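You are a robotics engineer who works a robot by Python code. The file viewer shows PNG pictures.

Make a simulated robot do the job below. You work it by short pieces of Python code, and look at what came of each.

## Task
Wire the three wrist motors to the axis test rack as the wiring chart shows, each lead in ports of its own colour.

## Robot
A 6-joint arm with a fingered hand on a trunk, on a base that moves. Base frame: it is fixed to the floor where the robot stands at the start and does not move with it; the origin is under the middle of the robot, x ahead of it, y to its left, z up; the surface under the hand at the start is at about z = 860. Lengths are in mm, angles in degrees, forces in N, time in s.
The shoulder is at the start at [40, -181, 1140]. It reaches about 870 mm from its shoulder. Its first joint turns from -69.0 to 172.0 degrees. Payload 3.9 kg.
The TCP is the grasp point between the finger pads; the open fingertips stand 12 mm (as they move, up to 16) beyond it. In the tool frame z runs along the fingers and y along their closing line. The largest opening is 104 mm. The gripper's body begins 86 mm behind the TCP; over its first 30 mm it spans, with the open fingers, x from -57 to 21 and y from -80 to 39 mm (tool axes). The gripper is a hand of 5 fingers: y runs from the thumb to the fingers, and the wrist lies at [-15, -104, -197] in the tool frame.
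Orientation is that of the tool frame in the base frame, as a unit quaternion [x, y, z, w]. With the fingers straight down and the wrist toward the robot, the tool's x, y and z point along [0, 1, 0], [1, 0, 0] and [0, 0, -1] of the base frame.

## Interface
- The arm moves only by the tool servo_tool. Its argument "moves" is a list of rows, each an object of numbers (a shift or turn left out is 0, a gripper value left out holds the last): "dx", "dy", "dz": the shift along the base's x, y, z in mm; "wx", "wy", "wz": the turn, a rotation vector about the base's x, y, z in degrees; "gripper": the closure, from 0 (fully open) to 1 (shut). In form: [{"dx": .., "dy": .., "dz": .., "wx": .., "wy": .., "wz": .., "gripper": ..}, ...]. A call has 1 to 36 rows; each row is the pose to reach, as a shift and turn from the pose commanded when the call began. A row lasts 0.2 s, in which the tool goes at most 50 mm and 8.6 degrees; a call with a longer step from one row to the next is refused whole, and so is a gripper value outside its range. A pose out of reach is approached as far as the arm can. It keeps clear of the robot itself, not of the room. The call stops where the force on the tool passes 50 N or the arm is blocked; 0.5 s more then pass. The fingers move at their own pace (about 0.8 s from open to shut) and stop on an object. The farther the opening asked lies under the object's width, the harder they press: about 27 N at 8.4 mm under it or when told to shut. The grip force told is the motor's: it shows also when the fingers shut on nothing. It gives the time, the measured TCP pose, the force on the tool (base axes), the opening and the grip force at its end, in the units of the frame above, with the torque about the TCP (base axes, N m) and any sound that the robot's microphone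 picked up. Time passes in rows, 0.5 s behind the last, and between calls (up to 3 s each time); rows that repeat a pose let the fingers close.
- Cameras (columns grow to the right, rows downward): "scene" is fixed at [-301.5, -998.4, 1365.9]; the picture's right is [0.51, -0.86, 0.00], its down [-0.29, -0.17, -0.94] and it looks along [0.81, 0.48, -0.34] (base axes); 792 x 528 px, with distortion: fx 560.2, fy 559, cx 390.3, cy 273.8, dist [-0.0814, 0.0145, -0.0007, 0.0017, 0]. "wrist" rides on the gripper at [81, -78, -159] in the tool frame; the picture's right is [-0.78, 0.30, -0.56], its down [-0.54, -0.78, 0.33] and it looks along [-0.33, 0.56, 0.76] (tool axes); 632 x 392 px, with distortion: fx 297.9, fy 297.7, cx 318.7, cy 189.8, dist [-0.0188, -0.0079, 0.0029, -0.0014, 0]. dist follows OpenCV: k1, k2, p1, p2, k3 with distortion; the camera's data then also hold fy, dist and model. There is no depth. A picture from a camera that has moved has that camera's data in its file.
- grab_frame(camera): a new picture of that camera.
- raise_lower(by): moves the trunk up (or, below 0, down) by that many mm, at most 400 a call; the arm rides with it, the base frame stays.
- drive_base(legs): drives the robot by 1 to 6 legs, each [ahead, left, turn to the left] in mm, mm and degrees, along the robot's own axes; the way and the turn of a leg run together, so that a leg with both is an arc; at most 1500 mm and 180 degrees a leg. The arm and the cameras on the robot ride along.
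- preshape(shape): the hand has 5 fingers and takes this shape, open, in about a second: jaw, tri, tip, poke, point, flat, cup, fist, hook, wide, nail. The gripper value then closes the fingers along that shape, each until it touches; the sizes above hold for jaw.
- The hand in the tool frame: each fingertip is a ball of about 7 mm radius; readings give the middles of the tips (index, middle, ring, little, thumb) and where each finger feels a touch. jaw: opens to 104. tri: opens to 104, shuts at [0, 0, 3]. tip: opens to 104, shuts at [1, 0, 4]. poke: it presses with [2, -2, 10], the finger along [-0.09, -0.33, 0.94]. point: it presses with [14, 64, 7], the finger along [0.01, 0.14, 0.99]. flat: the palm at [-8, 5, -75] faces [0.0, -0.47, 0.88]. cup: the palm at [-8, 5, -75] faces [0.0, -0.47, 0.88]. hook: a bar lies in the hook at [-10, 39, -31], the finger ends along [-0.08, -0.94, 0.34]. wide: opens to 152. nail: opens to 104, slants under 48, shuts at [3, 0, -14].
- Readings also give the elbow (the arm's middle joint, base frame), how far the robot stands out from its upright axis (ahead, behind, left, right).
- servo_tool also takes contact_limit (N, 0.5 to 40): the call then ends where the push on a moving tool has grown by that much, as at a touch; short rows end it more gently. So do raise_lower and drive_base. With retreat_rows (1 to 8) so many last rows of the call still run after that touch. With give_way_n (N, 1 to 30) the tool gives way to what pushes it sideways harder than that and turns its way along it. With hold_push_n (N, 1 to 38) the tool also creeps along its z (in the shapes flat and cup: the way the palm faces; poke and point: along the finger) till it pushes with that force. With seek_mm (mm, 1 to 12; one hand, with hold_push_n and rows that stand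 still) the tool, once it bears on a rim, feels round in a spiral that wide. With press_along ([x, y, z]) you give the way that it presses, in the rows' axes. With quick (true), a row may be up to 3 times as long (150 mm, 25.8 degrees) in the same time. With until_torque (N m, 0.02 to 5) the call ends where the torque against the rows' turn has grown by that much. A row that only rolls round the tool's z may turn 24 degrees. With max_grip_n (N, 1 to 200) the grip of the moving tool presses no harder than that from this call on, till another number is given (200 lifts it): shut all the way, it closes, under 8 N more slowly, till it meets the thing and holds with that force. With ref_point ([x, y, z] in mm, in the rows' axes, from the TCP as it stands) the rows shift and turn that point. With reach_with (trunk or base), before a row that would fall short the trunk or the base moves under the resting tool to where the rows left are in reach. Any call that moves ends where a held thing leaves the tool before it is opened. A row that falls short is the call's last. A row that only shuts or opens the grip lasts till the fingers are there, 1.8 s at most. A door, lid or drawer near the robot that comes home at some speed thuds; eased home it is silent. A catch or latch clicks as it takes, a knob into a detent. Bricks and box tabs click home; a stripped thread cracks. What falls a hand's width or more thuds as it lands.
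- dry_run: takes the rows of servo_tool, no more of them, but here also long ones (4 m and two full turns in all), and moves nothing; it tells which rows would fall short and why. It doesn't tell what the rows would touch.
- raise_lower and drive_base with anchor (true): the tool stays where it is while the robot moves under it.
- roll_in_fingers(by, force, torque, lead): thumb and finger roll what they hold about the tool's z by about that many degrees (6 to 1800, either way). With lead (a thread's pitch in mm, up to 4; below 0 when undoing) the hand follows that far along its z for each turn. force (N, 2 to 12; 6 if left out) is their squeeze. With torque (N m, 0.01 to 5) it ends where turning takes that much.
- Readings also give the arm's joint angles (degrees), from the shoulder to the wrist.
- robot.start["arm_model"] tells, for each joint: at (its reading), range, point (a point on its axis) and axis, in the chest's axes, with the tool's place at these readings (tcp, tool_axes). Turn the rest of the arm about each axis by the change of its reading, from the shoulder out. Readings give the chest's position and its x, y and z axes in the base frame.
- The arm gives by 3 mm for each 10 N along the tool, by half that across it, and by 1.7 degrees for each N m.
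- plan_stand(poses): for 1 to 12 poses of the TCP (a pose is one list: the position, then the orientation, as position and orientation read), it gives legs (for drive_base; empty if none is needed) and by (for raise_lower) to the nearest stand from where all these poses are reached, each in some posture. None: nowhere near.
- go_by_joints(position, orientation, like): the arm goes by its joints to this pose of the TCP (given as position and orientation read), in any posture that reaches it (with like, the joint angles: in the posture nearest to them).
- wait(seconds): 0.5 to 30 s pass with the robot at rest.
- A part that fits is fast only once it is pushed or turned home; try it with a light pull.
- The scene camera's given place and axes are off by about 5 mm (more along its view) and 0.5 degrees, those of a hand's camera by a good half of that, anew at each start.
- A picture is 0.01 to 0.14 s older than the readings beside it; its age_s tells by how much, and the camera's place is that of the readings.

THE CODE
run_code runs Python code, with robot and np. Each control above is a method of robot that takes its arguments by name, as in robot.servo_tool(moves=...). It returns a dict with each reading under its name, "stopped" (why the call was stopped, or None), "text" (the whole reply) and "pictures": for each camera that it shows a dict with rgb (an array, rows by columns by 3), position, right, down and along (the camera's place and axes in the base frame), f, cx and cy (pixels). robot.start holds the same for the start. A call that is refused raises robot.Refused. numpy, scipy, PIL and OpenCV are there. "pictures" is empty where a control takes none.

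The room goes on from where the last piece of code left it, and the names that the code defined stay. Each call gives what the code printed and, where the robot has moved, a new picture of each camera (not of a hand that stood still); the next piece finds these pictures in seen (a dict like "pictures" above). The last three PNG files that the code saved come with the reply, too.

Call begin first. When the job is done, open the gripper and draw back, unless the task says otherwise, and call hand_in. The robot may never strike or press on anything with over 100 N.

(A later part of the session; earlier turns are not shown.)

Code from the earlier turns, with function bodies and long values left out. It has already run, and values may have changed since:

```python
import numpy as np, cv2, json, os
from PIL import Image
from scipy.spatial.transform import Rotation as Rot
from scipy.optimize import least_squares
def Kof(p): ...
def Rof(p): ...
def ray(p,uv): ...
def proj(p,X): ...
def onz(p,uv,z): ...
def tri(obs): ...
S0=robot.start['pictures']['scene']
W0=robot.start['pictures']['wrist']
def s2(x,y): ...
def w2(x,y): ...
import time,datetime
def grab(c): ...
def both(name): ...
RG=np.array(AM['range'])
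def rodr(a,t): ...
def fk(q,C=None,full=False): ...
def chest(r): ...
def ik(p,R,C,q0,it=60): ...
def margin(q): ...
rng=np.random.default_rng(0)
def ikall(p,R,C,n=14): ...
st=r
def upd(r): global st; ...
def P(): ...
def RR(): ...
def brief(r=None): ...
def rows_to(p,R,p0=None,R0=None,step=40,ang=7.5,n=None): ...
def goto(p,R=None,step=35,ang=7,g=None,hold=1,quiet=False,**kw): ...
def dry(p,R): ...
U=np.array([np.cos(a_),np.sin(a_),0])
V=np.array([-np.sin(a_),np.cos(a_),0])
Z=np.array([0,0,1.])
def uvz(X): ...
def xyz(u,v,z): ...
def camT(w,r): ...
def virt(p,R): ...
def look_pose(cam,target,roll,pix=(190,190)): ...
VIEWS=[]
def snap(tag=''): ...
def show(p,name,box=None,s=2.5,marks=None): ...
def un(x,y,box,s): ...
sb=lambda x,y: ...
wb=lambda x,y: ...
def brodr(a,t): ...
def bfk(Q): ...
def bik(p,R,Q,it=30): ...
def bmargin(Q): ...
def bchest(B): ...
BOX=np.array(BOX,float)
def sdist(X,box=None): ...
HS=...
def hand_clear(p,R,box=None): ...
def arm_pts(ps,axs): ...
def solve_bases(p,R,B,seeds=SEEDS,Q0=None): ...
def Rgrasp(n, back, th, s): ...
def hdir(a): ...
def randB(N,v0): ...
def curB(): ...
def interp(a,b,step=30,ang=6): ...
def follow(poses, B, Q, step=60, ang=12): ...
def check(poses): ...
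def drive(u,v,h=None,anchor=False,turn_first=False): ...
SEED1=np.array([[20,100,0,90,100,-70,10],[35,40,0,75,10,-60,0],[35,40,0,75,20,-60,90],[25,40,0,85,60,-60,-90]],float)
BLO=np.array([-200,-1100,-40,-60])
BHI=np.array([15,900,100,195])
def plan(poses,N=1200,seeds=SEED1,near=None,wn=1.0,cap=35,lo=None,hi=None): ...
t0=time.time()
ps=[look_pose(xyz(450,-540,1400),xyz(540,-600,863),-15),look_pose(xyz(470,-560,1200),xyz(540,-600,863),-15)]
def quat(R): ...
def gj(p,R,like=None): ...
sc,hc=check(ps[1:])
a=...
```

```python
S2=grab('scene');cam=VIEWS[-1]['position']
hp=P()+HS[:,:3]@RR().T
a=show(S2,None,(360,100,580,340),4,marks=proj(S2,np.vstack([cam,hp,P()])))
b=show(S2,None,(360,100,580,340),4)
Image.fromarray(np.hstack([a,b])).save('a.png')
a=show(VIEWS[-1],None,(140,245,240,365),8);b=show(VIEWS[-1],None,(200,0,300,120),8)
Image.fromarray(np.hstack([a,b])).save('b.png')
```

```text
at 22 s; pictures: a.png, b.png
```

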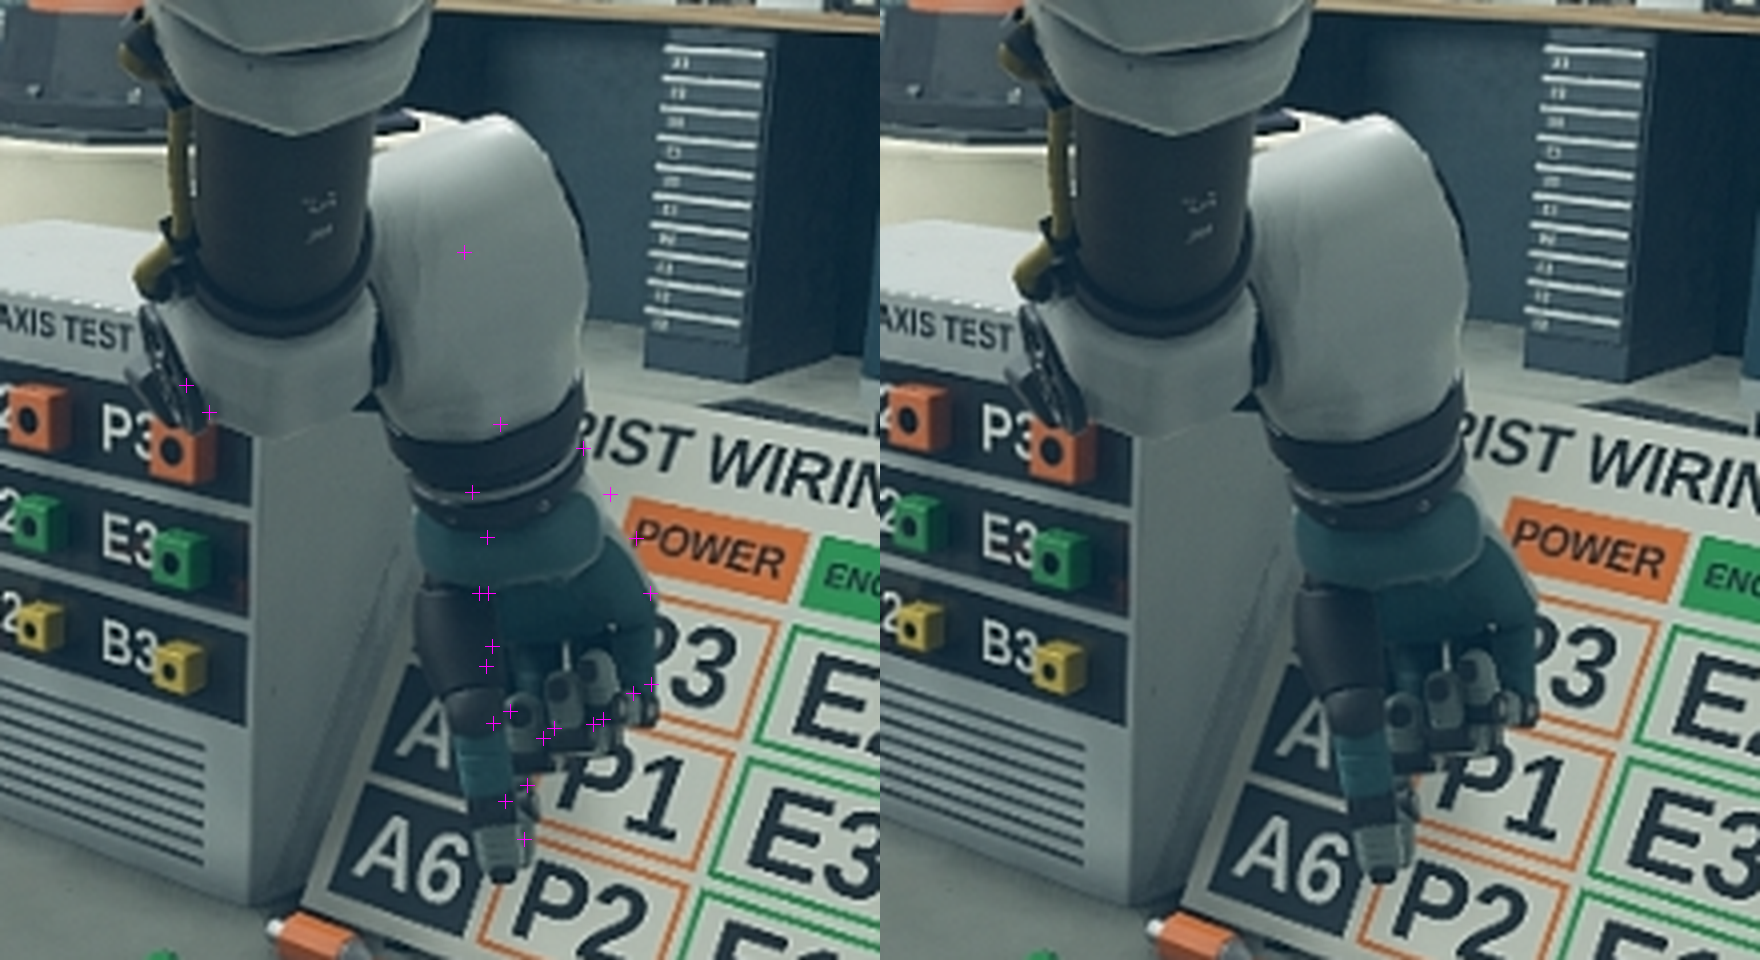

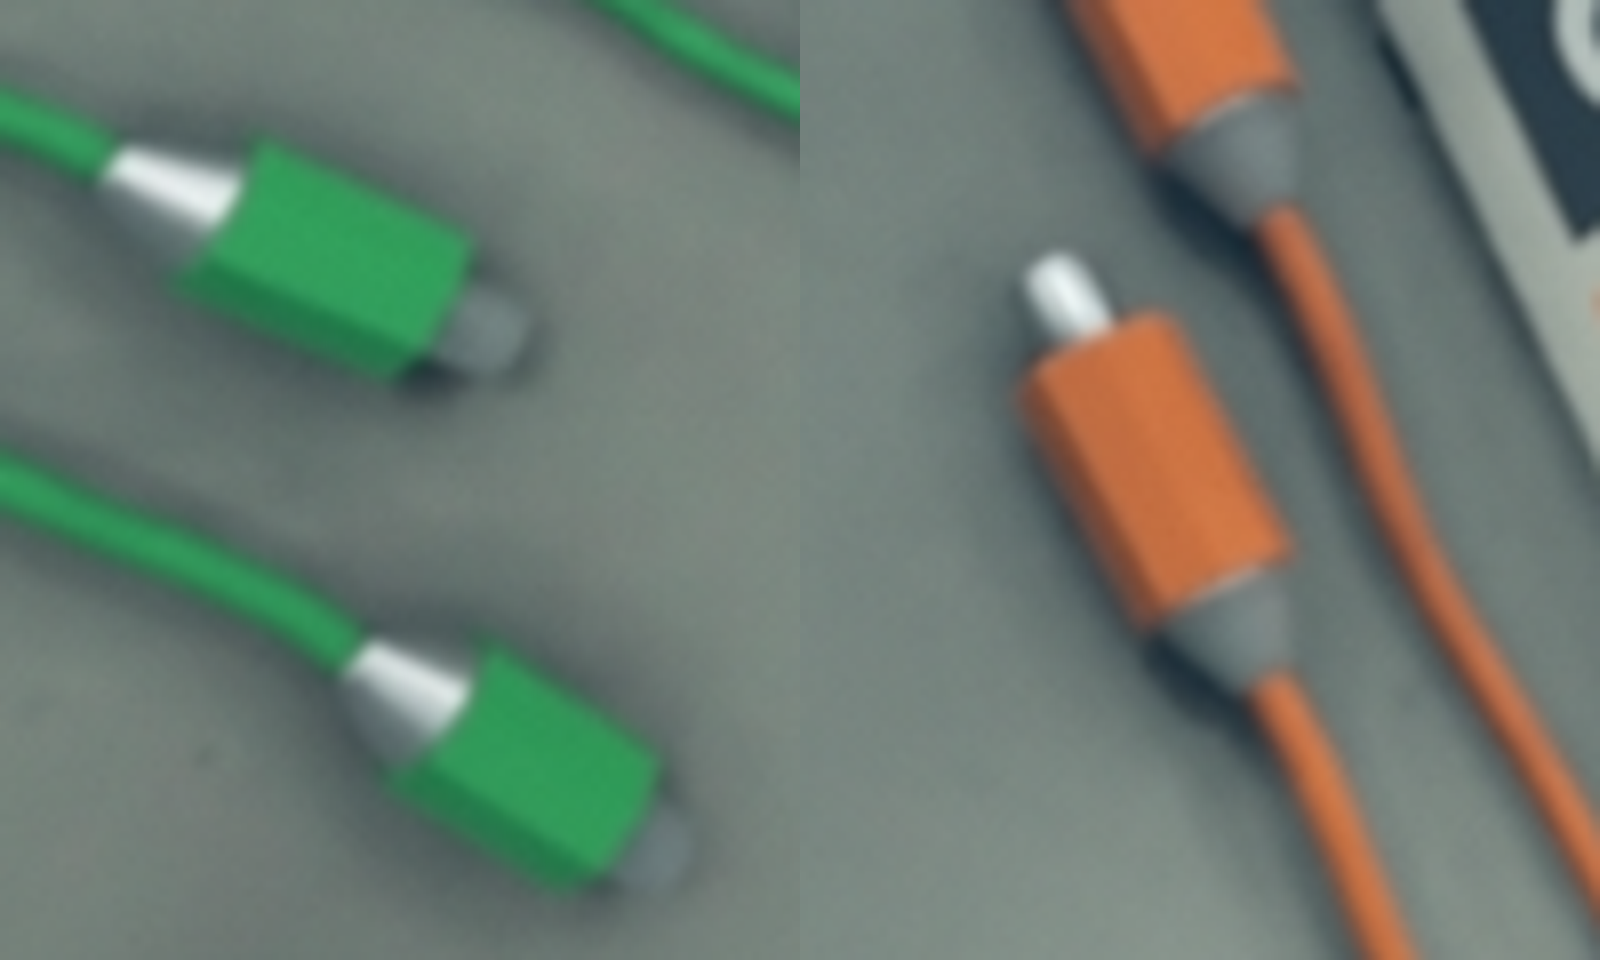

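```python
HS[8:12,2]=[-34,-34,-36,-36];HS[12:14,2]=[-47,-45]
BOX=np.vstack([BOX,[[(-170,-1110,0),(-30,-970,1450)]]])
goto(*ps[0])
vs=[look_pose(xyz(430,-330,1400),xyz(560,-300,960),-15),look_pose(xyz(400,-300,1230),xyz(480,-260,960),-15),look_pose(xyz(400,-260,1230),xyz(720,-230,1040),0),look_pose(xyz(440,-200,1250),xyz(480,-200,960),25)]
print([uvz(p) for p,R in vs],[hand_clear(p,R) for p,R in vs])
B,Q,sc=plan(vs)
```

```text
p [389.2, -719.2, 1240.5] F [0.2, 0.0, 0.1] T [-0.01, -0.02, 0.03] w 21.6 gf 0.0 q [-1.9, 115.1, 0.0, 108.9, 97.3, -64.2, 19.1] 
[array([ 523.9, -387.8, 1238.4]), array([ 495.4, -343.7, 1064.9]), array([ 567.8, -325.4, 1153.7]), array([ 453.7, -281.7, 1072.8])] [(np.float64(192.36503490258767), 10), (np.float64(110.2772581888778), 4), (np.float64(142.5516509423065), 4), (np.float64(112.79972061363445), 4)]
stand [-198.  -155.5    7.8  195. ] score 18.2 q0 [ 85.3  10.9   0.   32.3  12.1 -89.1 -26.7] q1 [ 54.3  -2.9   0.   63.1  -8.3 -96.8  21.7]
at 24 s; pictures: scene, wrist
```

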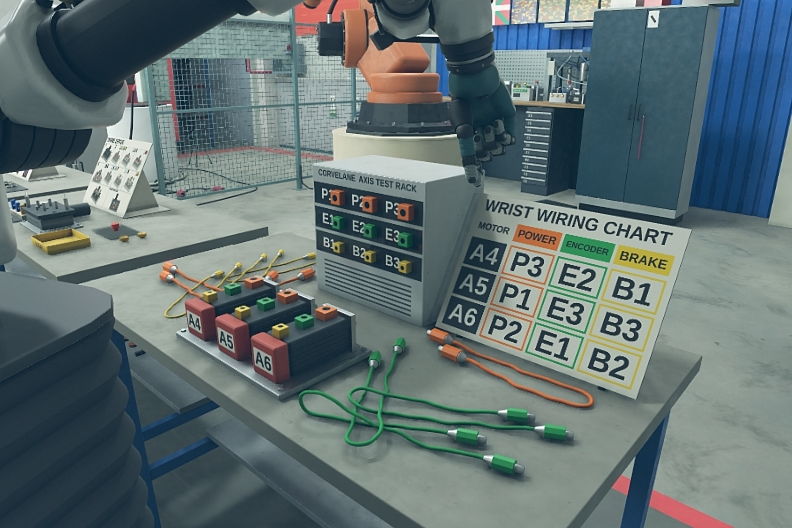

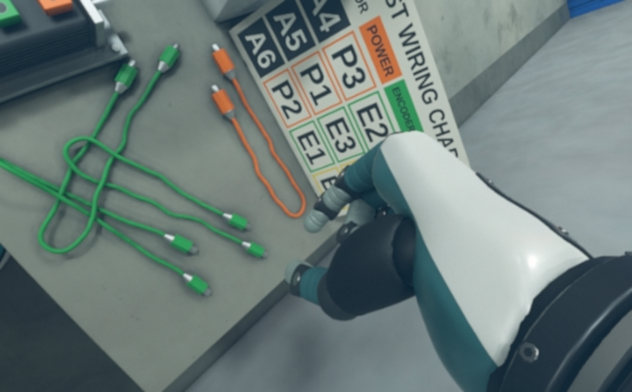

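```python
drive(-60,20,22)
print(uvz(P()))
for roll in(-45,-30,-15,0,15):
  for v in (look_pose(xyz(420,-260,1230),xyz(480,-260,960),roll),look_pose(xyz(420,-230,1230),xyz(720,-230,1040),roll),look_pose(xyz(440,-170,1250),xyz(480,-200,960),roll)):
    print(roll,end=' ');check([v])
```

```text
p [435.2, -380.1, 1241.5] F [-1.0, -0.5, 0.1] T [0.03, 0.05, 0.02] w 21.6 gf 0.1 q [-2.0, 115.5, 0.0, 108.9, 97.4, -64.0, 19.2] 
base [-58.6  20.4  22.2 202.2]
[ 500.7 -288.3 1241.5]
-45 path score 16.6 endq [-30.2 113.9   0.  100.  106.  -32.9 -22.2] hand clear [115.   4.]
-45 path score -99.0 endq [0. 0. 0. 0. 0. 0. 0.] hand clear [121.   4.]
-45 path score 8.1 endq [-41.  138.9   0.   99.5 125.2 -26.  -18.3] hand clear [117.  14.]
-30 path score -99.0 endq [0. 0. 0. 0. 0. 0. 0.] hand clear [110.   4.]
-30 path score -99.0 endq [0. 0. 0. 0. 0. 0. 0.] hand clear [123.   4.]
-30 path score 19.1 endq [-35.3 127.9   0.  105.6  99.7 -31.   12.1] hand clear [125.   4.]
-15 path score -99.0 endq [0. 0. 0. 0. 0. 0. 0.] hand clear [108.   4.]
-15 path score -99.0 endq [0. 0. 0. 0. 0. 0. 0.] hand clear [126.   4.]
-15 path score 24.0 endq [-28.7 116.1   0.  110.5  82.4 -41.4  33.8] hand clear [127.   4.]
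0 path score -99.0 endq [0. 0. 0. 0. 0. 0. 0.] hand clear [104.   4.]
0 path score -99.0 endq [0. 0. 0. 0. 0. 0. 0.] hand clear [128.   4.]
0 path score 15.8 endq [-19.6 101.4   0.  115.4  69.9 -57.4  48.9] hand clear [130.   4.]
15 path score -99.0 endq [0. 0. 0. 0. 0. 0. 0.] hand clear [100.   4.]
15 path score -99.0 endq [0. 0. 0. 0. 0. 0. 0.] hand clear [132.   4.]
15 path score -99.0 endq [0. 0. 0. 0. 0. 0. 0.] hand clear [127.   4.]
at 26 s; pictures: scene, wrist
```

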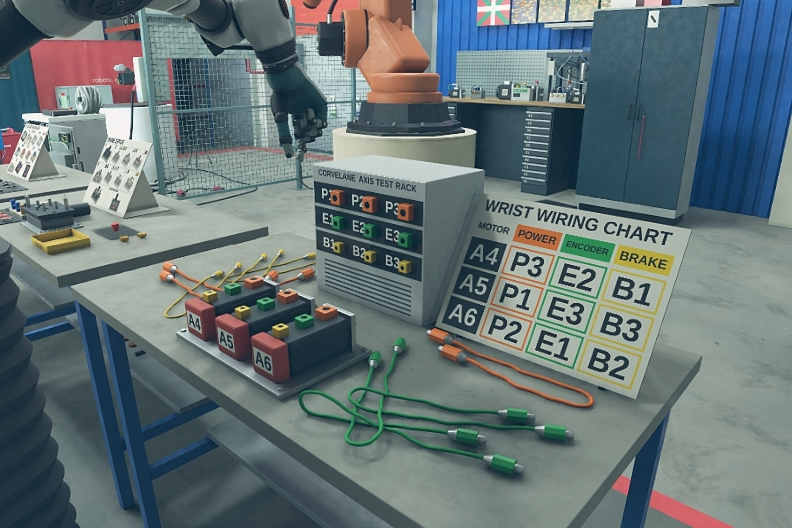

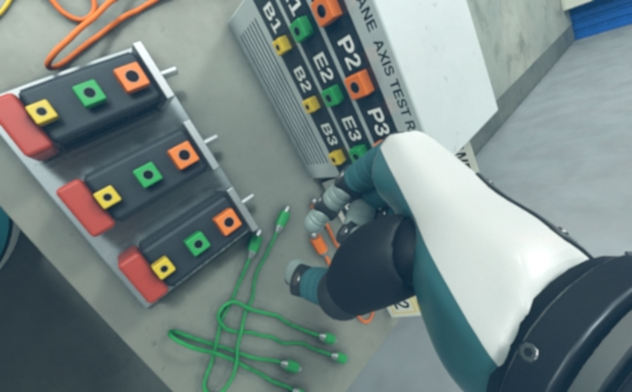

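```python
snap('c0')
PORT={}
for m,v_ in(('A4',-88.5),('A5',-202.5),('A6',-316.5)):
    for c,u_ in(('B',419.5),('E',471.5),('P',523.)):PORT[m+c]=xyz(u_,v_,959.5)
for c,z_ in(('B',991.5),('E',1049.5),('P',1107)):
    for i,v_ in((1,-130.5),(2,-229.5),(3,-328.5)):PORT[c+str(i)]=xyz(722,v_,z_)
def nrm(k): return Z if k[0]=='A' else -U
HANDPOLY=np.array([(300,215),(330,170),(385,128),(430,128),(632,255),(632,392),(480,392),(420,310),(335,325),(280,290),(282,258),(330,255)],np.int32)
def visible(c,X,n=None,mg=12):
    d=X-c['position']
    if d@c['along']<40 or (n is not None and -d@n/np.linalg.norm(d)<0.45): return False
    if d@c['along']/np.linalg.norm(d)<0.6: return False
    x,y=proj(c,X)[0]
    return mg<x<632-mg and mg<y<392-mg and cv2.pointPolygonTest(HANDPOLY,(float(x),float(y)),True)<-mg
def jpath(q1,q0=None,B=None,dq=4):
    q0=np.array(st['joint angles'],float) if q0 is None else q0
    n=max(2,int(np.abs(q1-q0).max()/dq)+1);Q=q0+(q1-q0)*np.linspace(0,1,n+1)[:,None]
    if B is None: C=chest(st);cp,cR=C[:3,3],C[:3,:3]
    else: cp,cR=[x[0] for x in bchest(B[None])]
    t,R,ps,axs=bfk(Q);ap,rad=arm_pts(ps,axs)
    hl=t[:,None]+np.einsum('nij,kj->nki',R,HS[:,:3])
    body=min((np.linalg.norm(np.maximum(np.abs(x-np.array([0,0,-200]))-np.array([90,110,400]),0),axis=-1)-r).min() for x,r in((ap[:,1:],rad[1:]),(hl,HS[:,3])))
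    cl=min((sdist(ap@cR.T+cp)-rad).min(),(sdist(hl@cR.T+cp)-HS[:,3]).min())
    return t@cR.T+cp,cR@R,cl,body
def run_path(poses,g=None,hold=1,quiet=False,**kw):
    # poses: dense list of absolute (p,R)
    i=0
    while i<len(poses):
        ch=poses[i:i+30];i+=30;p0,R0=P(),RR()
        rows=[rows_to(p,R,p0,R0,n=1)[0] for p,R in ch]
        if i>=len(poses): rows+=[dict(rows[-1]) for _ in range(hold)]
        if g is not None:
            for x in rows:x['gripper']=g
        r=upd(robot.servo_tool(moves=rows,**kw))
        if r['stopped'] or 'short' in r['text']: brief();return False
    if not quiet: brief()
    return True
def densify(poses,step=35,ang=7,start=None):
    out=[];a=start or (P(),RR())
    for b in poses: out+=interp(a,b,step,ang);a=b
    return out
def gq(q1,end=None,mincl=50,**kw):
    t,R,cl,body=jpath(q1)
    assert cl>mincl and body>5,(cl,body)
    d0=P()-t[0];d1=(end[0]-t[-1]) if end else d0;s=np.linspace(0,1,len(t))[:,None]
    t=t+d0*(1-s)+d1*s;ps=list(zip(t,R))[1:]
    if end: ps[-1]=end
    ok=run_path(densify(ps,45,8),**kw);print('  q err',np.abs(np.array(st['joint angles'])-q1).max().round(1));return ok
C=chest(st);q=np.array(st['joint angles']);cands=[]
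Qs=np.clip(q+rng.normal(size=(6000,7))*np.array([22,22,0,15,25,25,35]),RG[:,0]+0,RG[:,1]);Qs=Qs[bmargin(Qs)>12]
t,R,_,_=bfk(Qs);t=t@C[:3,:3].T+C[:3,3];R=C[:3,:3]@R
for qq,p,r_ in zip(Qs,t,R):
    w_=uvz(p)
    if not(350<w_[0]<660 and -420<w_[1]<-50 and 1040<w_[2]<1200):continue
    c=virt(p,r_);vm=[k for k in PORT if visible(c,PORT[k],nrm(k))]
    _,_,cl,body=jpath(qq)
    if cl>70 and body>20: cands.append((qq,sum(k[0]=='A' for k in vm),sum(k[0]!='A' for k in vm),uvz(c['position']),cl))
for c in sorted(cands,key=lambda c:-max(c[1],c[2]))[:30]:print(c)
```

```text
(array([-15.6,  99.5,   0. , 105.2,  66.2, -49. ,  79.8]), 4, 9, array([ 528.1, -224.2, 1313.8]), np.float64(114.94673611652364))
(array([  1.1, 104.9,   0. , 112.3, 102.9, -67.6, -16.1]), 9, 1, array([ 370.8, -227.2, 1361.7]), np.float64(208.27248048035645))
(array([  5.4,  95.8,   0. ,  98.4, 102.1, -90.8,  20.2]), 9, 2, array([ 451.4, -262. , 1368.8]), np.float64(212.39035694634322))
(array([-20.1, 102.7,   0. ,  97.2,  78. , -37.5,  64.7]), 3, 9, array([ 534.9, -257.6, 1307.2]), np.float64(95.64396890786946))
(array([-18.3, 105.8,   0. , 120.7,  90.4, -41.7, -43.1]), 9, 1, array([ 346.9, -239.4, 1232.7]), np.float64(127.58547065623526))
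(array([-11.4, 102.6,   0. , 129.2,  63.2, -51.2,  15.5]), 9, 1, array([ 340.3, -141.8, 1279.2]), np.float64(190.01716789103565))
(array([ -6.9, 108.9,   0. , 102.9, 109.5, -51. ,  -0.5]), 9, 3, array([ 430.6, -228.2, 1359.6]), np.float64(165.4884182900946))
(array([-16.3, 109.5,   0. ,  92.8, 102.4, -63.6,  58.5]), 9, 0, array([ 549.6, -282. , 1331.8]), np.float64(158.68901290850874))
(array([ -4.8,  98.9,   0. ,  88. , 108.2, -57.6, -25.3]), 9, 5, array([ 437.3, -328.7, 1319.8]), np.float64(138.0572534876479))
(array([-12.6, 130.7,   0. , 130.8,  87.8, -59.3,  34.3]), 9, 3, array([ 344.9,  -96. , 1328.4]), np.float64(212.39035694634322))
(array([-15.6, 116.7,   0. , 103.5, 127.5, -35.9, -44.5]), 9, 3, array([ 399.5, -244. , 1310. ]), np.float64(160.69822322928428))
(array([ -8. ,  90.5,   0. , 107.1,  91.4, -53.4, -26.7]), 9, 1, array([ 388. , -259.6, 1242.2]), np.float64(130.92170149635592))
(array([ -9.6, 117.2,   0. , 117.5,  88.8, -53. ,  32.9]), 9, 4, array([ 416. , -143.3, 1355.6]), np.float64(196.15078330274486))
(array([ -0.1,  86.2,   0. , 102.8,  92.1, -52.3,  70.5]), 5, 9, array([ 531.9, -254.2, 1343.8]), np.float64(131.59371175979905))
(array([ -0.3, 100.8,   0. , 111.3,  78.8, -80.7,  76.7]), 9, 6, array([ 510.6, -211.8, 1369.6]), np.float64(197.82773944569618))
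(array([ -4.3,  99.4,   0. , 105.8, 105.5, -50.9,  56.8]), 5, 9, array([ 504.3, -220.1, 1369.6]), np.float64(167.82485548224392))
(array([-19.1, 111.6,   0. , 100.1, 105.9, -47.6,  -3.9]), 9, 4, array([ 437.4, -241.7, 1297.1]), np.float64(143.27770111392573))
(array([  5.8,  94.4,   0. , 102.4, 100.1, -74. , -46.4]), 9, 0, array([ 383.9, -312.2, 1334.9]), np.float64(188.63913412650422))
(array([ -5. , 106.8,   0. , 100.9, 100.9, -66.2,   8.4]), 9, 4, array([ 442.3, -243.1, 1360.6]), np.float64(182.66233442842324))
(array([-12.3,  96.1,   0. , 106.9,  81.2, -52.4,   3.5]), 9, 3, array([ 418.4, -233.6, 1258.2]), np.float64(139.99203958443613))
(array([ -4.6, 103.6,   0. , 117.3, 106.2, -45.9, -44.2]), 9, 2, array([ 356.5, -234. , 1296.9]), np.float64(195.43316206401934))
(array([  1.3,  89.6,   0. , 120.1,  77.2, -70. ,   0.1]), 9, 1, array([ 367.2, -189.2, 1301.4]), np.float64(188.35925217911654))
(array([-19.8, 108.2,   0. , 123.6,  65.5, -45. ,  -0.3]), 9, 1, array([ 353. , -180.9, 1244.8]), np.float64(153.52406340145407))
(array([-10.8, 132.1,   0. , 130.8, 105.4, -33.9, -11.5]), 9, 2, array([ 308. , -132. , 1341.4]), np.float64(212.39035694634322))
(array([ -8.7, 108.1,   0. , 110.5,  91.8, -57.8,  -3.7]), 9, 3, array([ 400.7, -218. , 1322.4]), np.float64(174.82218871327018))
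(array([ -7.4, 106.6,   0. , 109.3,  94.3, -61.8,  -1.5]), 9, 3, array([ 404. , -220.7, 1327.8]), np.float64(179.94610226648524))
(array([ -8.9,  91.4,   0. , 102.2,  93.7, -46.2, -20.4]), 9, 3, array([ 411.8, -266.8, 1246.5]), np.float64(127.02382737304163))
(array([ -9.2, 101.7,   0. , 103.6,  90.6, -54.2,  -2.6]), 9, 6, array([ 426.9, -246.7, 1302.1]), np.float64(144.68122594952115))
(array([ -8.8, 104.7,   0. , 105.7,  98.6, -60.8,   5.9]), 9, 5, array([ 424.8, -225.6, 1321.6]), np.float64(172.94646525422598))
(array([-20.4, 133.6,   0. , 110.1, 107.8, -42.6,  -4.4]), 9, 3, array([ 407.8, -160.5, 1343.2]), np.float64(173.1119977693411))
at 26 s; pictures: none, as the robot has not moved
```

```python
for i,qq in enumerate([[-18.3,105.8,0,120.7,90.4,-41.7,-43.1],[-12.3,96.1,0,106.9,81.2,-52.4,3.5],[-20.1,102.7,0,97.2,78,-37.5,64.7],[-0.3,100.8,0,111.3,78.8,-80.7,76.7],[-12.6,130.7,0,130.8,87.8,-59.3,34.3]]):
    if not gq(np.array(qq,float),hold=2):break
    snap('c%d'%(i+1))
ims=[v['rgb'][:,:450] for v in VIEWS[-6:]]
Image.fromarray(np.vstack([np.hstack(ims[:3]),np.hstack(ims[3:])])).save('a.png')
```

```text
p [431.5, -298.3, 1086.3] F [-0.28, 0.21, -0.36] T [0.01, -0.01, -0.01] w 21.6 gf 0.0 q [-18.2, 105.5, 0.0, 120.9, 89.6, -42.1, -42.6] 
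  q err 0.8
p [453.8, -390.2, 1095.2] F [-0.04, -0.06, 0.05] T [-0.01, -0.03, 0.0] w 21.6 gf 0.0 q [-12.4, 96.0, 0.0, 107.1, 80.8, -52.3, 3.6] 
  q err 0.4
p [517.4, -422.8, 1120.8] F [0.21, 0.03, -0.12] T [-0.04, -0.02, -0.01] w 21.6 gf 0.1 q [-19.8, 102.5, 0.0, 97.4, 77.3, -38.0, 64.9] 
  q err 0.7
p [430.6, -395.7, 1189.8] F [-0.04, 0.03, -0.04] T [-0.02, 0.02, 0.01] w 21.6 gf 0.1 q [-0.6, 100.9, 0.0, 111.2, 78.8, -80.3, 76.6] 
  q err 0.4
p [374.0, -298.7, 1191.3] F [-0.09, 0.42, -0.44] T [-0.01, 0.0, 0.0] w 21.6 gf 0.1 q [-12.3, 129.8, 0.0, 131.0, 87.0, -60.1, 34.6] 
  q err 0.9
at 44 s; pictures: scene, wrist, a.png
```

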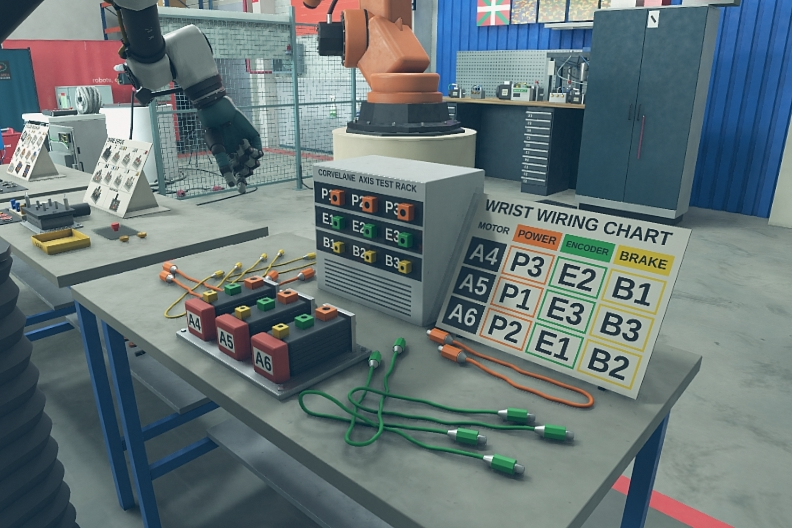

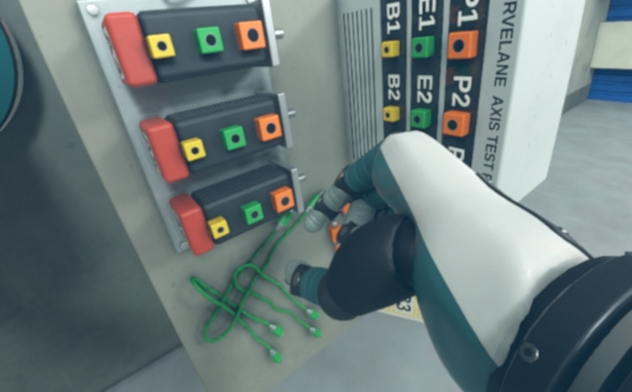

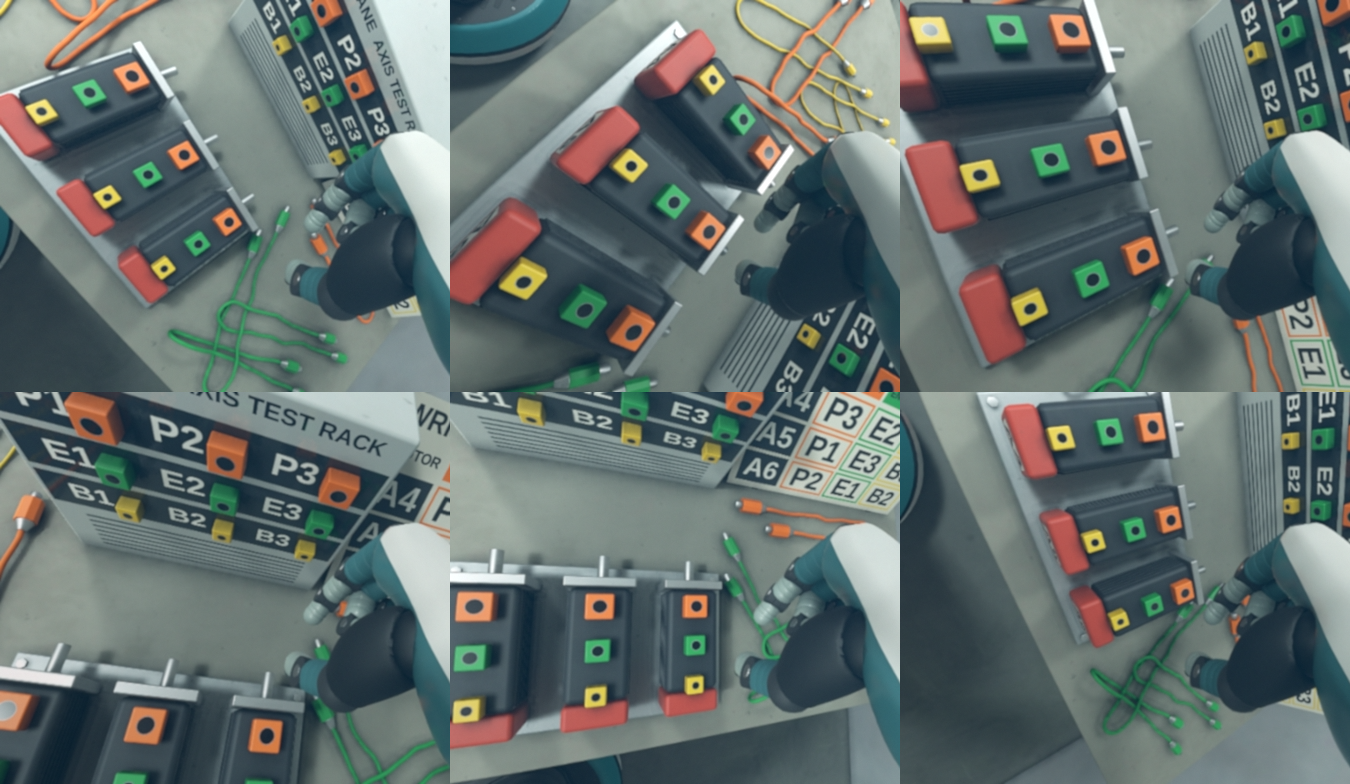

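```python
def rect(c,X,e1,e2,half=24,res=0.25):
    g=np.arange(-half,half+res/2,res);A,Bb=np.meshgrid(g,g)
    uv=proj(c,(X+A[...,None]*e1+Bb[...,None]*e2).reshape(-1,3)).reshape(len(g),len(g),2).astype(np.float32)
    return cv2.remap(c['rgb'],uv[...,0],uv[...,1],cv2.INTER_CUBIC),g
def kind(k): return k[2] if k[0]=='A' else k[0]
def chroma(im,kd):
    f=im.astype(np.float32);r_,g_,b_=f[...,0],f[...,1],f[...,2]
    return {'B':(r_+g_)/2-b_,'E':g_-r_,'P':r_-b_}[kd]
HR={'B':4.6,'E':5.6,'P':7.}
def find_hole(c,k,X=None,srch=7):
    X=PORT[k] if X is None else X;e1,e2=(-V,-U) if k[0]=='A' else(-V,-Z)
    im,g=rect(c,X,e1,e2);f=chroma(im,kind(k));r0=HR[kind(k)]
    n=int((r0+4)/.25);yy,xx=np.mgrid[-n:n+1,-n:n+1]*.25;rr=np.hypot(xx,yy)
    K=((rr>r0+.5)&(rr<r0+4)).astype(np.float32);K/=K.sum();K2=(rr<r0-.3).astype(np.float32);K2/=K2.sum()
    resp=cv2.filter2D(f,-1,K-K2);A,Bb=np.meshgrid(g,g);resp[np.hypot(A,Bb)>srch]=-99
    j,i=np.unravel_index(resp.argmax(),resp.shape);cv2.drawMarker(im,(int(i),int(j)),(255,0,255),cv2.MARKER_CROSS,14,1)
    Y=X+g[i]*e1+g[j]*e2
    return proj(c,Y)[0],resp[j,i],im,Y
W0['tcp']=np.array(robot.start['position']);W0['R']=Rot.from_quat(robot.start['orientation']).as_matrix()
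OBS=[];tiles=[]
allv=[W0]+VIEWS
for vi,c in enumerate(allv+[S0]):
    for k in PORT:
        if c is S0 or visible(c,PORT[k],nrm(k)):
            uv,s,im,Y=find_hole(c,k)
            if s>18: OBS.append((vi if c is not S0 else -1,k,uv));tiles.append(cv2.resize(im,(96,96),interpolation=cv2.INTER_AREA))
while len(tiles)%16:tiles.append(tiles[0]*0)
Image.fromarray(np.vstack([np.hstack(tiles[i:i+16]) for i in range(0,len(tiles),16)])).save('a.png')
CPs=[];CRs=[]
for c in allv: CPs.append(c['R'].T@(c['position']-c['tcp']));CRs.append(c['R'].T@Rof(c))
print(np.array(CPs));CP0=np.mean(CPs,0);CR0=Rot.from_matrix(CRs).mean().as_matrix()
keys=list(PORT)
def corr(c,x):
    R=Rof(c);M=R@Rot.from_rotvec(np.radians(x[3:6])).as_matrix()
    return dict(c,position=c['position']+R@x[:3],right=M[:,0],down=M[:,1],along=M[:,2])
def resid(x):
    X=x[12:].reshape(-1,3);out=[]
    for vi in set(o[0] for o in OBS):
        c=corr(S0,x[6:12]) if vi<0 else corr(allv[vi],x[:6]);oo=[o for o in OBS if o[0]==vi]
        out.append((proj(c,X[[keys.index(o[1]) for o in oo]])-np.array([o[2] for o in oo])).ravel()/0.3)
    return np.concatenate(out+[x[:12]/np.array([3,3,3,.3,.3,.3,5,5,8,.5,.5,.5])])
sol=least_squares(resid,np.r_[np.zeros(12),np.array([PORT[k] for k in keys]).ravel()],loss='soft_l1')
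print(np.round(sol.x[:12],2).tolist(),np.std(sol.fun)*.3,len(OBS))
for k,X in zip(keys,sol.x[12:].reshape(-1,3)):print(k,uvz(X))
```

```text
[[  82.3  -78.7 -159.2]
 [  81.5  -79.2 -158.4]
 [  81.8  -79.5 -158.3]
 [  81.2  -77.6 -158.9]
 [  80.6  -79.7 -158.5]
 [  82.8  -78.6 -157.4]
 [  81.5  -78.4 -159.3]
 [  81.   -78.8 -158.9]
 [  81.   -79.2 -158.8]
 [  80.4  -79.1 -158.4]
 [  81.   -78.5 -157.4]]
[3.9, 0.49, 1.12, -0.1, 0.18, 0.3, -2.68, -0.9, 3.7, -0.02, 0.43, -0.1] 0.4252066747629005 132
A4B [424.8 -90.6 960.1]
A4E [476.8 -91.2 959.7]
A4P [528.7 -91.9 959.8]
A5B [ 423.1 -205.1  959.3]
A5E [ 475.  -205.9  959.4]
A5P [ 526.9 -206.6  959.6]
A6B [ 421.5 -319.8  959.2]
A6E [ 473.5 -320.6  959.1]
A6P [ 525.2 -321.3  959.3]
B1 [ 727.  -134.9  991.5]
B2 [ 725.9 -234.3  991.5]
B3 [ 724.9 -333.7  991. ]
E1 [ 726.8 -135.  1049.3]
E2 [ 726.6 -234.3 1048.1]
E3 [ 724.7 -334.  1048.9]
P1 [ 725.9 -135.6 1107.2]
P2 [ 725.1 -234.6 1106.6]
P3 [ 724.4 -334.1 1106.4]
at 44 s; pictures: a.png
```

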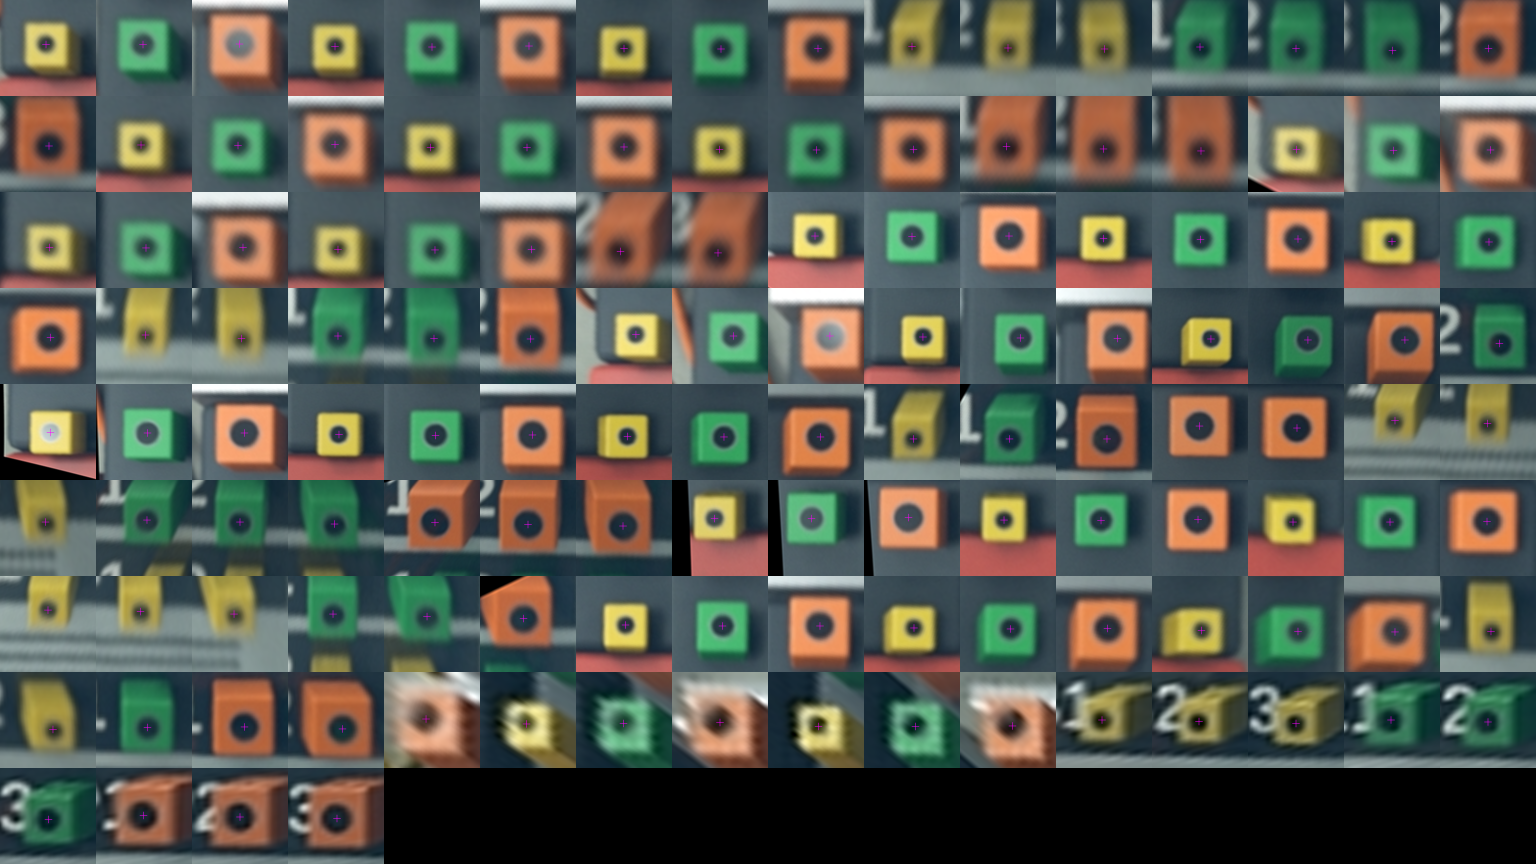

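```python
XC=sol.x[:12].copy()
for k,X in zip(keys,sol.x[12:].reshape(-1,3)):PORT[k]=X.copy()
BOX[2:-1]+=np.array([4,-3.5,0])
NR=hdir(-0.7)
def cw(c): return corr(c,XC[:6])
def cs(c): return corr(c,XC[6:])
CP=CP0+CR0@XC[:3];CR=CR0@Rot.from_rotvec(np.radians(XC[3:6])).as_matrix();print(CP)
RAW=list(allv)
def snap(tag=''):
    w=cw(grab('wrist'));w['tag']=tag;w['tcp']=P();w['R']=RR();VIEWS.append(w);return w
def scene(): return cs(grab('scene'))
for i in range(len(VIEWS)):VIEWS[i]=cw(VIEWS[i])
gq(np.array([-12.3,106,0,106.9,85,-52.4,10.]));print(uvz(P()))
drive(0,500,22)
a=snap('l0');show(a,'a',(0,0,450,392),3.2)
```

```text
[  77.7  -77.5 -159.7]
p [463.6, -396.9, 1147.8] F [0.6, -0.6, 0.3] T [0.01, -0.01, -0.04] w 21.6 gf 0.0 q [-12.7, 106.7, 0.0, 107.1, 84.9, -52.1, 10.9] 
  q err 0.9
[ 531.9 -299.3 1147.8]
p [618.1, 62.2, 1147.8] F [0.3, 0.4, -0.5] T [-0.03, 0.03, -0.02] w 21.6 gf 0.1 q [-12.8, 106.8, 0.0, 107.2, 84.7, -52.1, 11.1] 
base [  0.4 498.2  22.1 201.1]
at 49 s; pictures: scene, wrist, a.png
```

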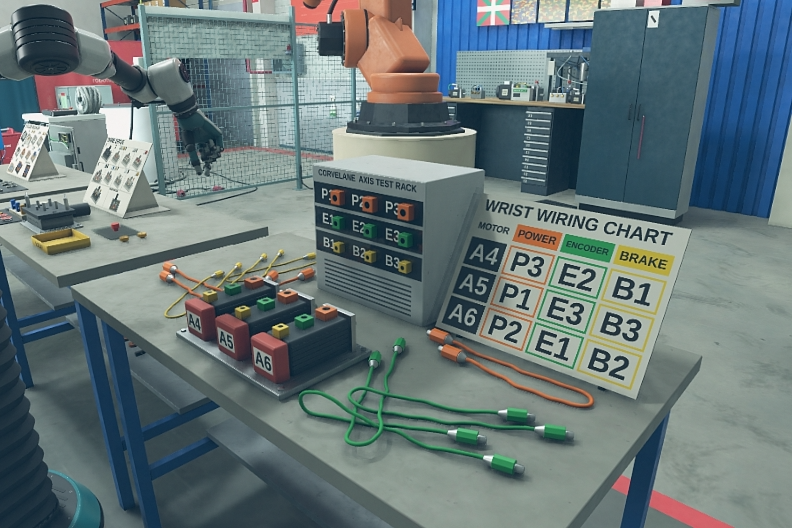

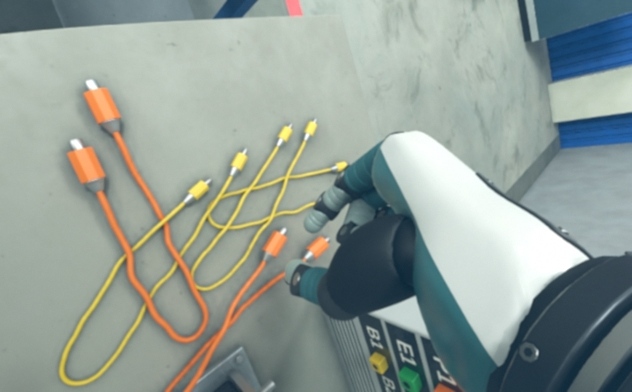

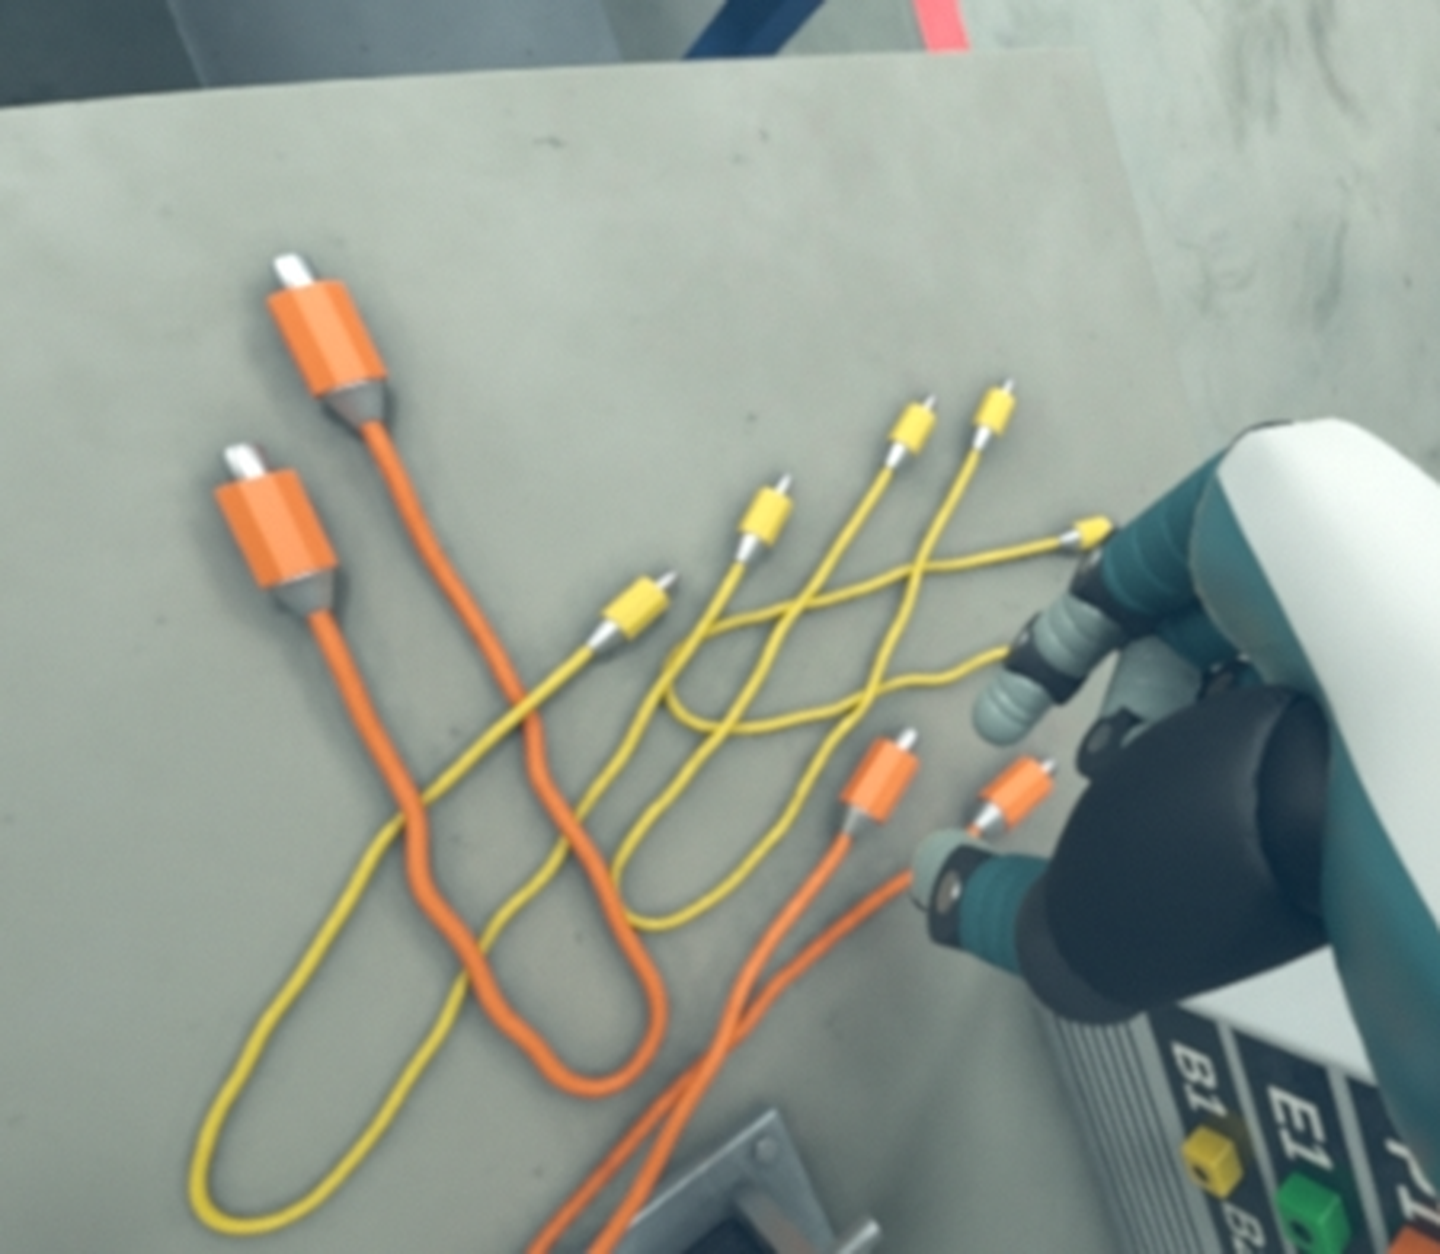

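```python
def ortho(c,u0,u1,v0,v1,z=872,res=0.4,grid=50,marks=()):
    # picture: up = +u, left = +v
    us=np.arange(u1,u0,-res);vs=np.arange(v1,v0,-res);VV,UU=np.meshgrid(vs,us)
    X=UU[...,None]*U+VV[...,None]*V+z*Z;Xc=(X-c['position'])@Rof(c)
    x=Xc[...,0]/Xc[...,2];y=Xc[...,1]/Xc[...,2];r2=x*x+y*y;k1,k2,p1,p2,_=c['dist'];f=1+k1*r2+k2*r2*r2
    mx=(x*f+2*p1*x*y+p2*(r2+2*x*x))*c['f']+c['cx'];my=(y*f+p1*(r2+2*y*y)+2*p2*x*y)*c['fy']+c['cy']
    bad=(Xc[...,2]<1)|(r2>2.2);mx[bad]=-9
    im=cv2.remap(c['rgb'],mx.astype(np.float32),my.astype(np.float32),cv2.INTER_CUBIC)
    if grid:
        ov=im.copy()
        for u in np.arange(np.ceil(u0/grid)*grid,u1,grid):
            j=int(round((u1-u)/res));cv2.line(ov,(0,j),(im.shape[1],j),(255,255,255),1);cv2.putText(im,str(int(u)),(2,j-2),0,.5,(0,0,255),1);cv2.putText(ov,str(int(u)),(2,j-2),0,.5,(0,0,255),1)
        for v in np.arange(np.ceil(v0/grid)*grid,v1,grid):
            i=int(round((v1-v)/res));cv2.line(ov,(i,0),(i,im.shape[0]),(255,255,255),1);cv2.putText(im,str(int(v)),(i+2,14),0,.5,(0,0,255),1);cv2.putText(ov,str(int(v)),(i+2,14),0,.5,(0,0,255),1)
        im=cv2.addWeighted(im,.75,ov,.25,0)
    for m in marks: cv2.drawMarker(im,(int(round((v1-m[1])/res)),int(round((u1-m[0])/res))),(255,0,255),cv2.MARKER_CROSS,12,1)
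    return im
def save(im,n='a'): Image.fromarray(im).save(n+'.png')
gq(np.array([-5.,98,0,85,95,-55,20.]));print(uvz(P()));snap('l1')
save(ortho(VIEWS[-2],330,1000,-60,440,res=.5),'a');save(ortho(VIEWS[-1],500,1000,-60,440,res=.4),'b')
save(ortho(VIEWS[2],330,830,-850,-350,res=.4),'c');print([v['tag'] for v in VIEWS])
```

```text
p [634.9, -38.7, 1166.8] F [-0.1, -0.3, 0.0] T [-0.02, -0.01, 0.0] w 21.6 gf 0.0 q [-4.5, 97.6, 0.0, 85.4, 94.3, -55.6, 20.1] 
  q err 0.7
[ 630.3   85.4 1166.8]
['high', 'r0', 'r1', 'r2', 'c0', 'c1', 'c2', 'c3', 'c4', 'c5', 'l0', 'l1']
at 52 s; pictures: scene, wrist, a.png, b.png, c.png
```

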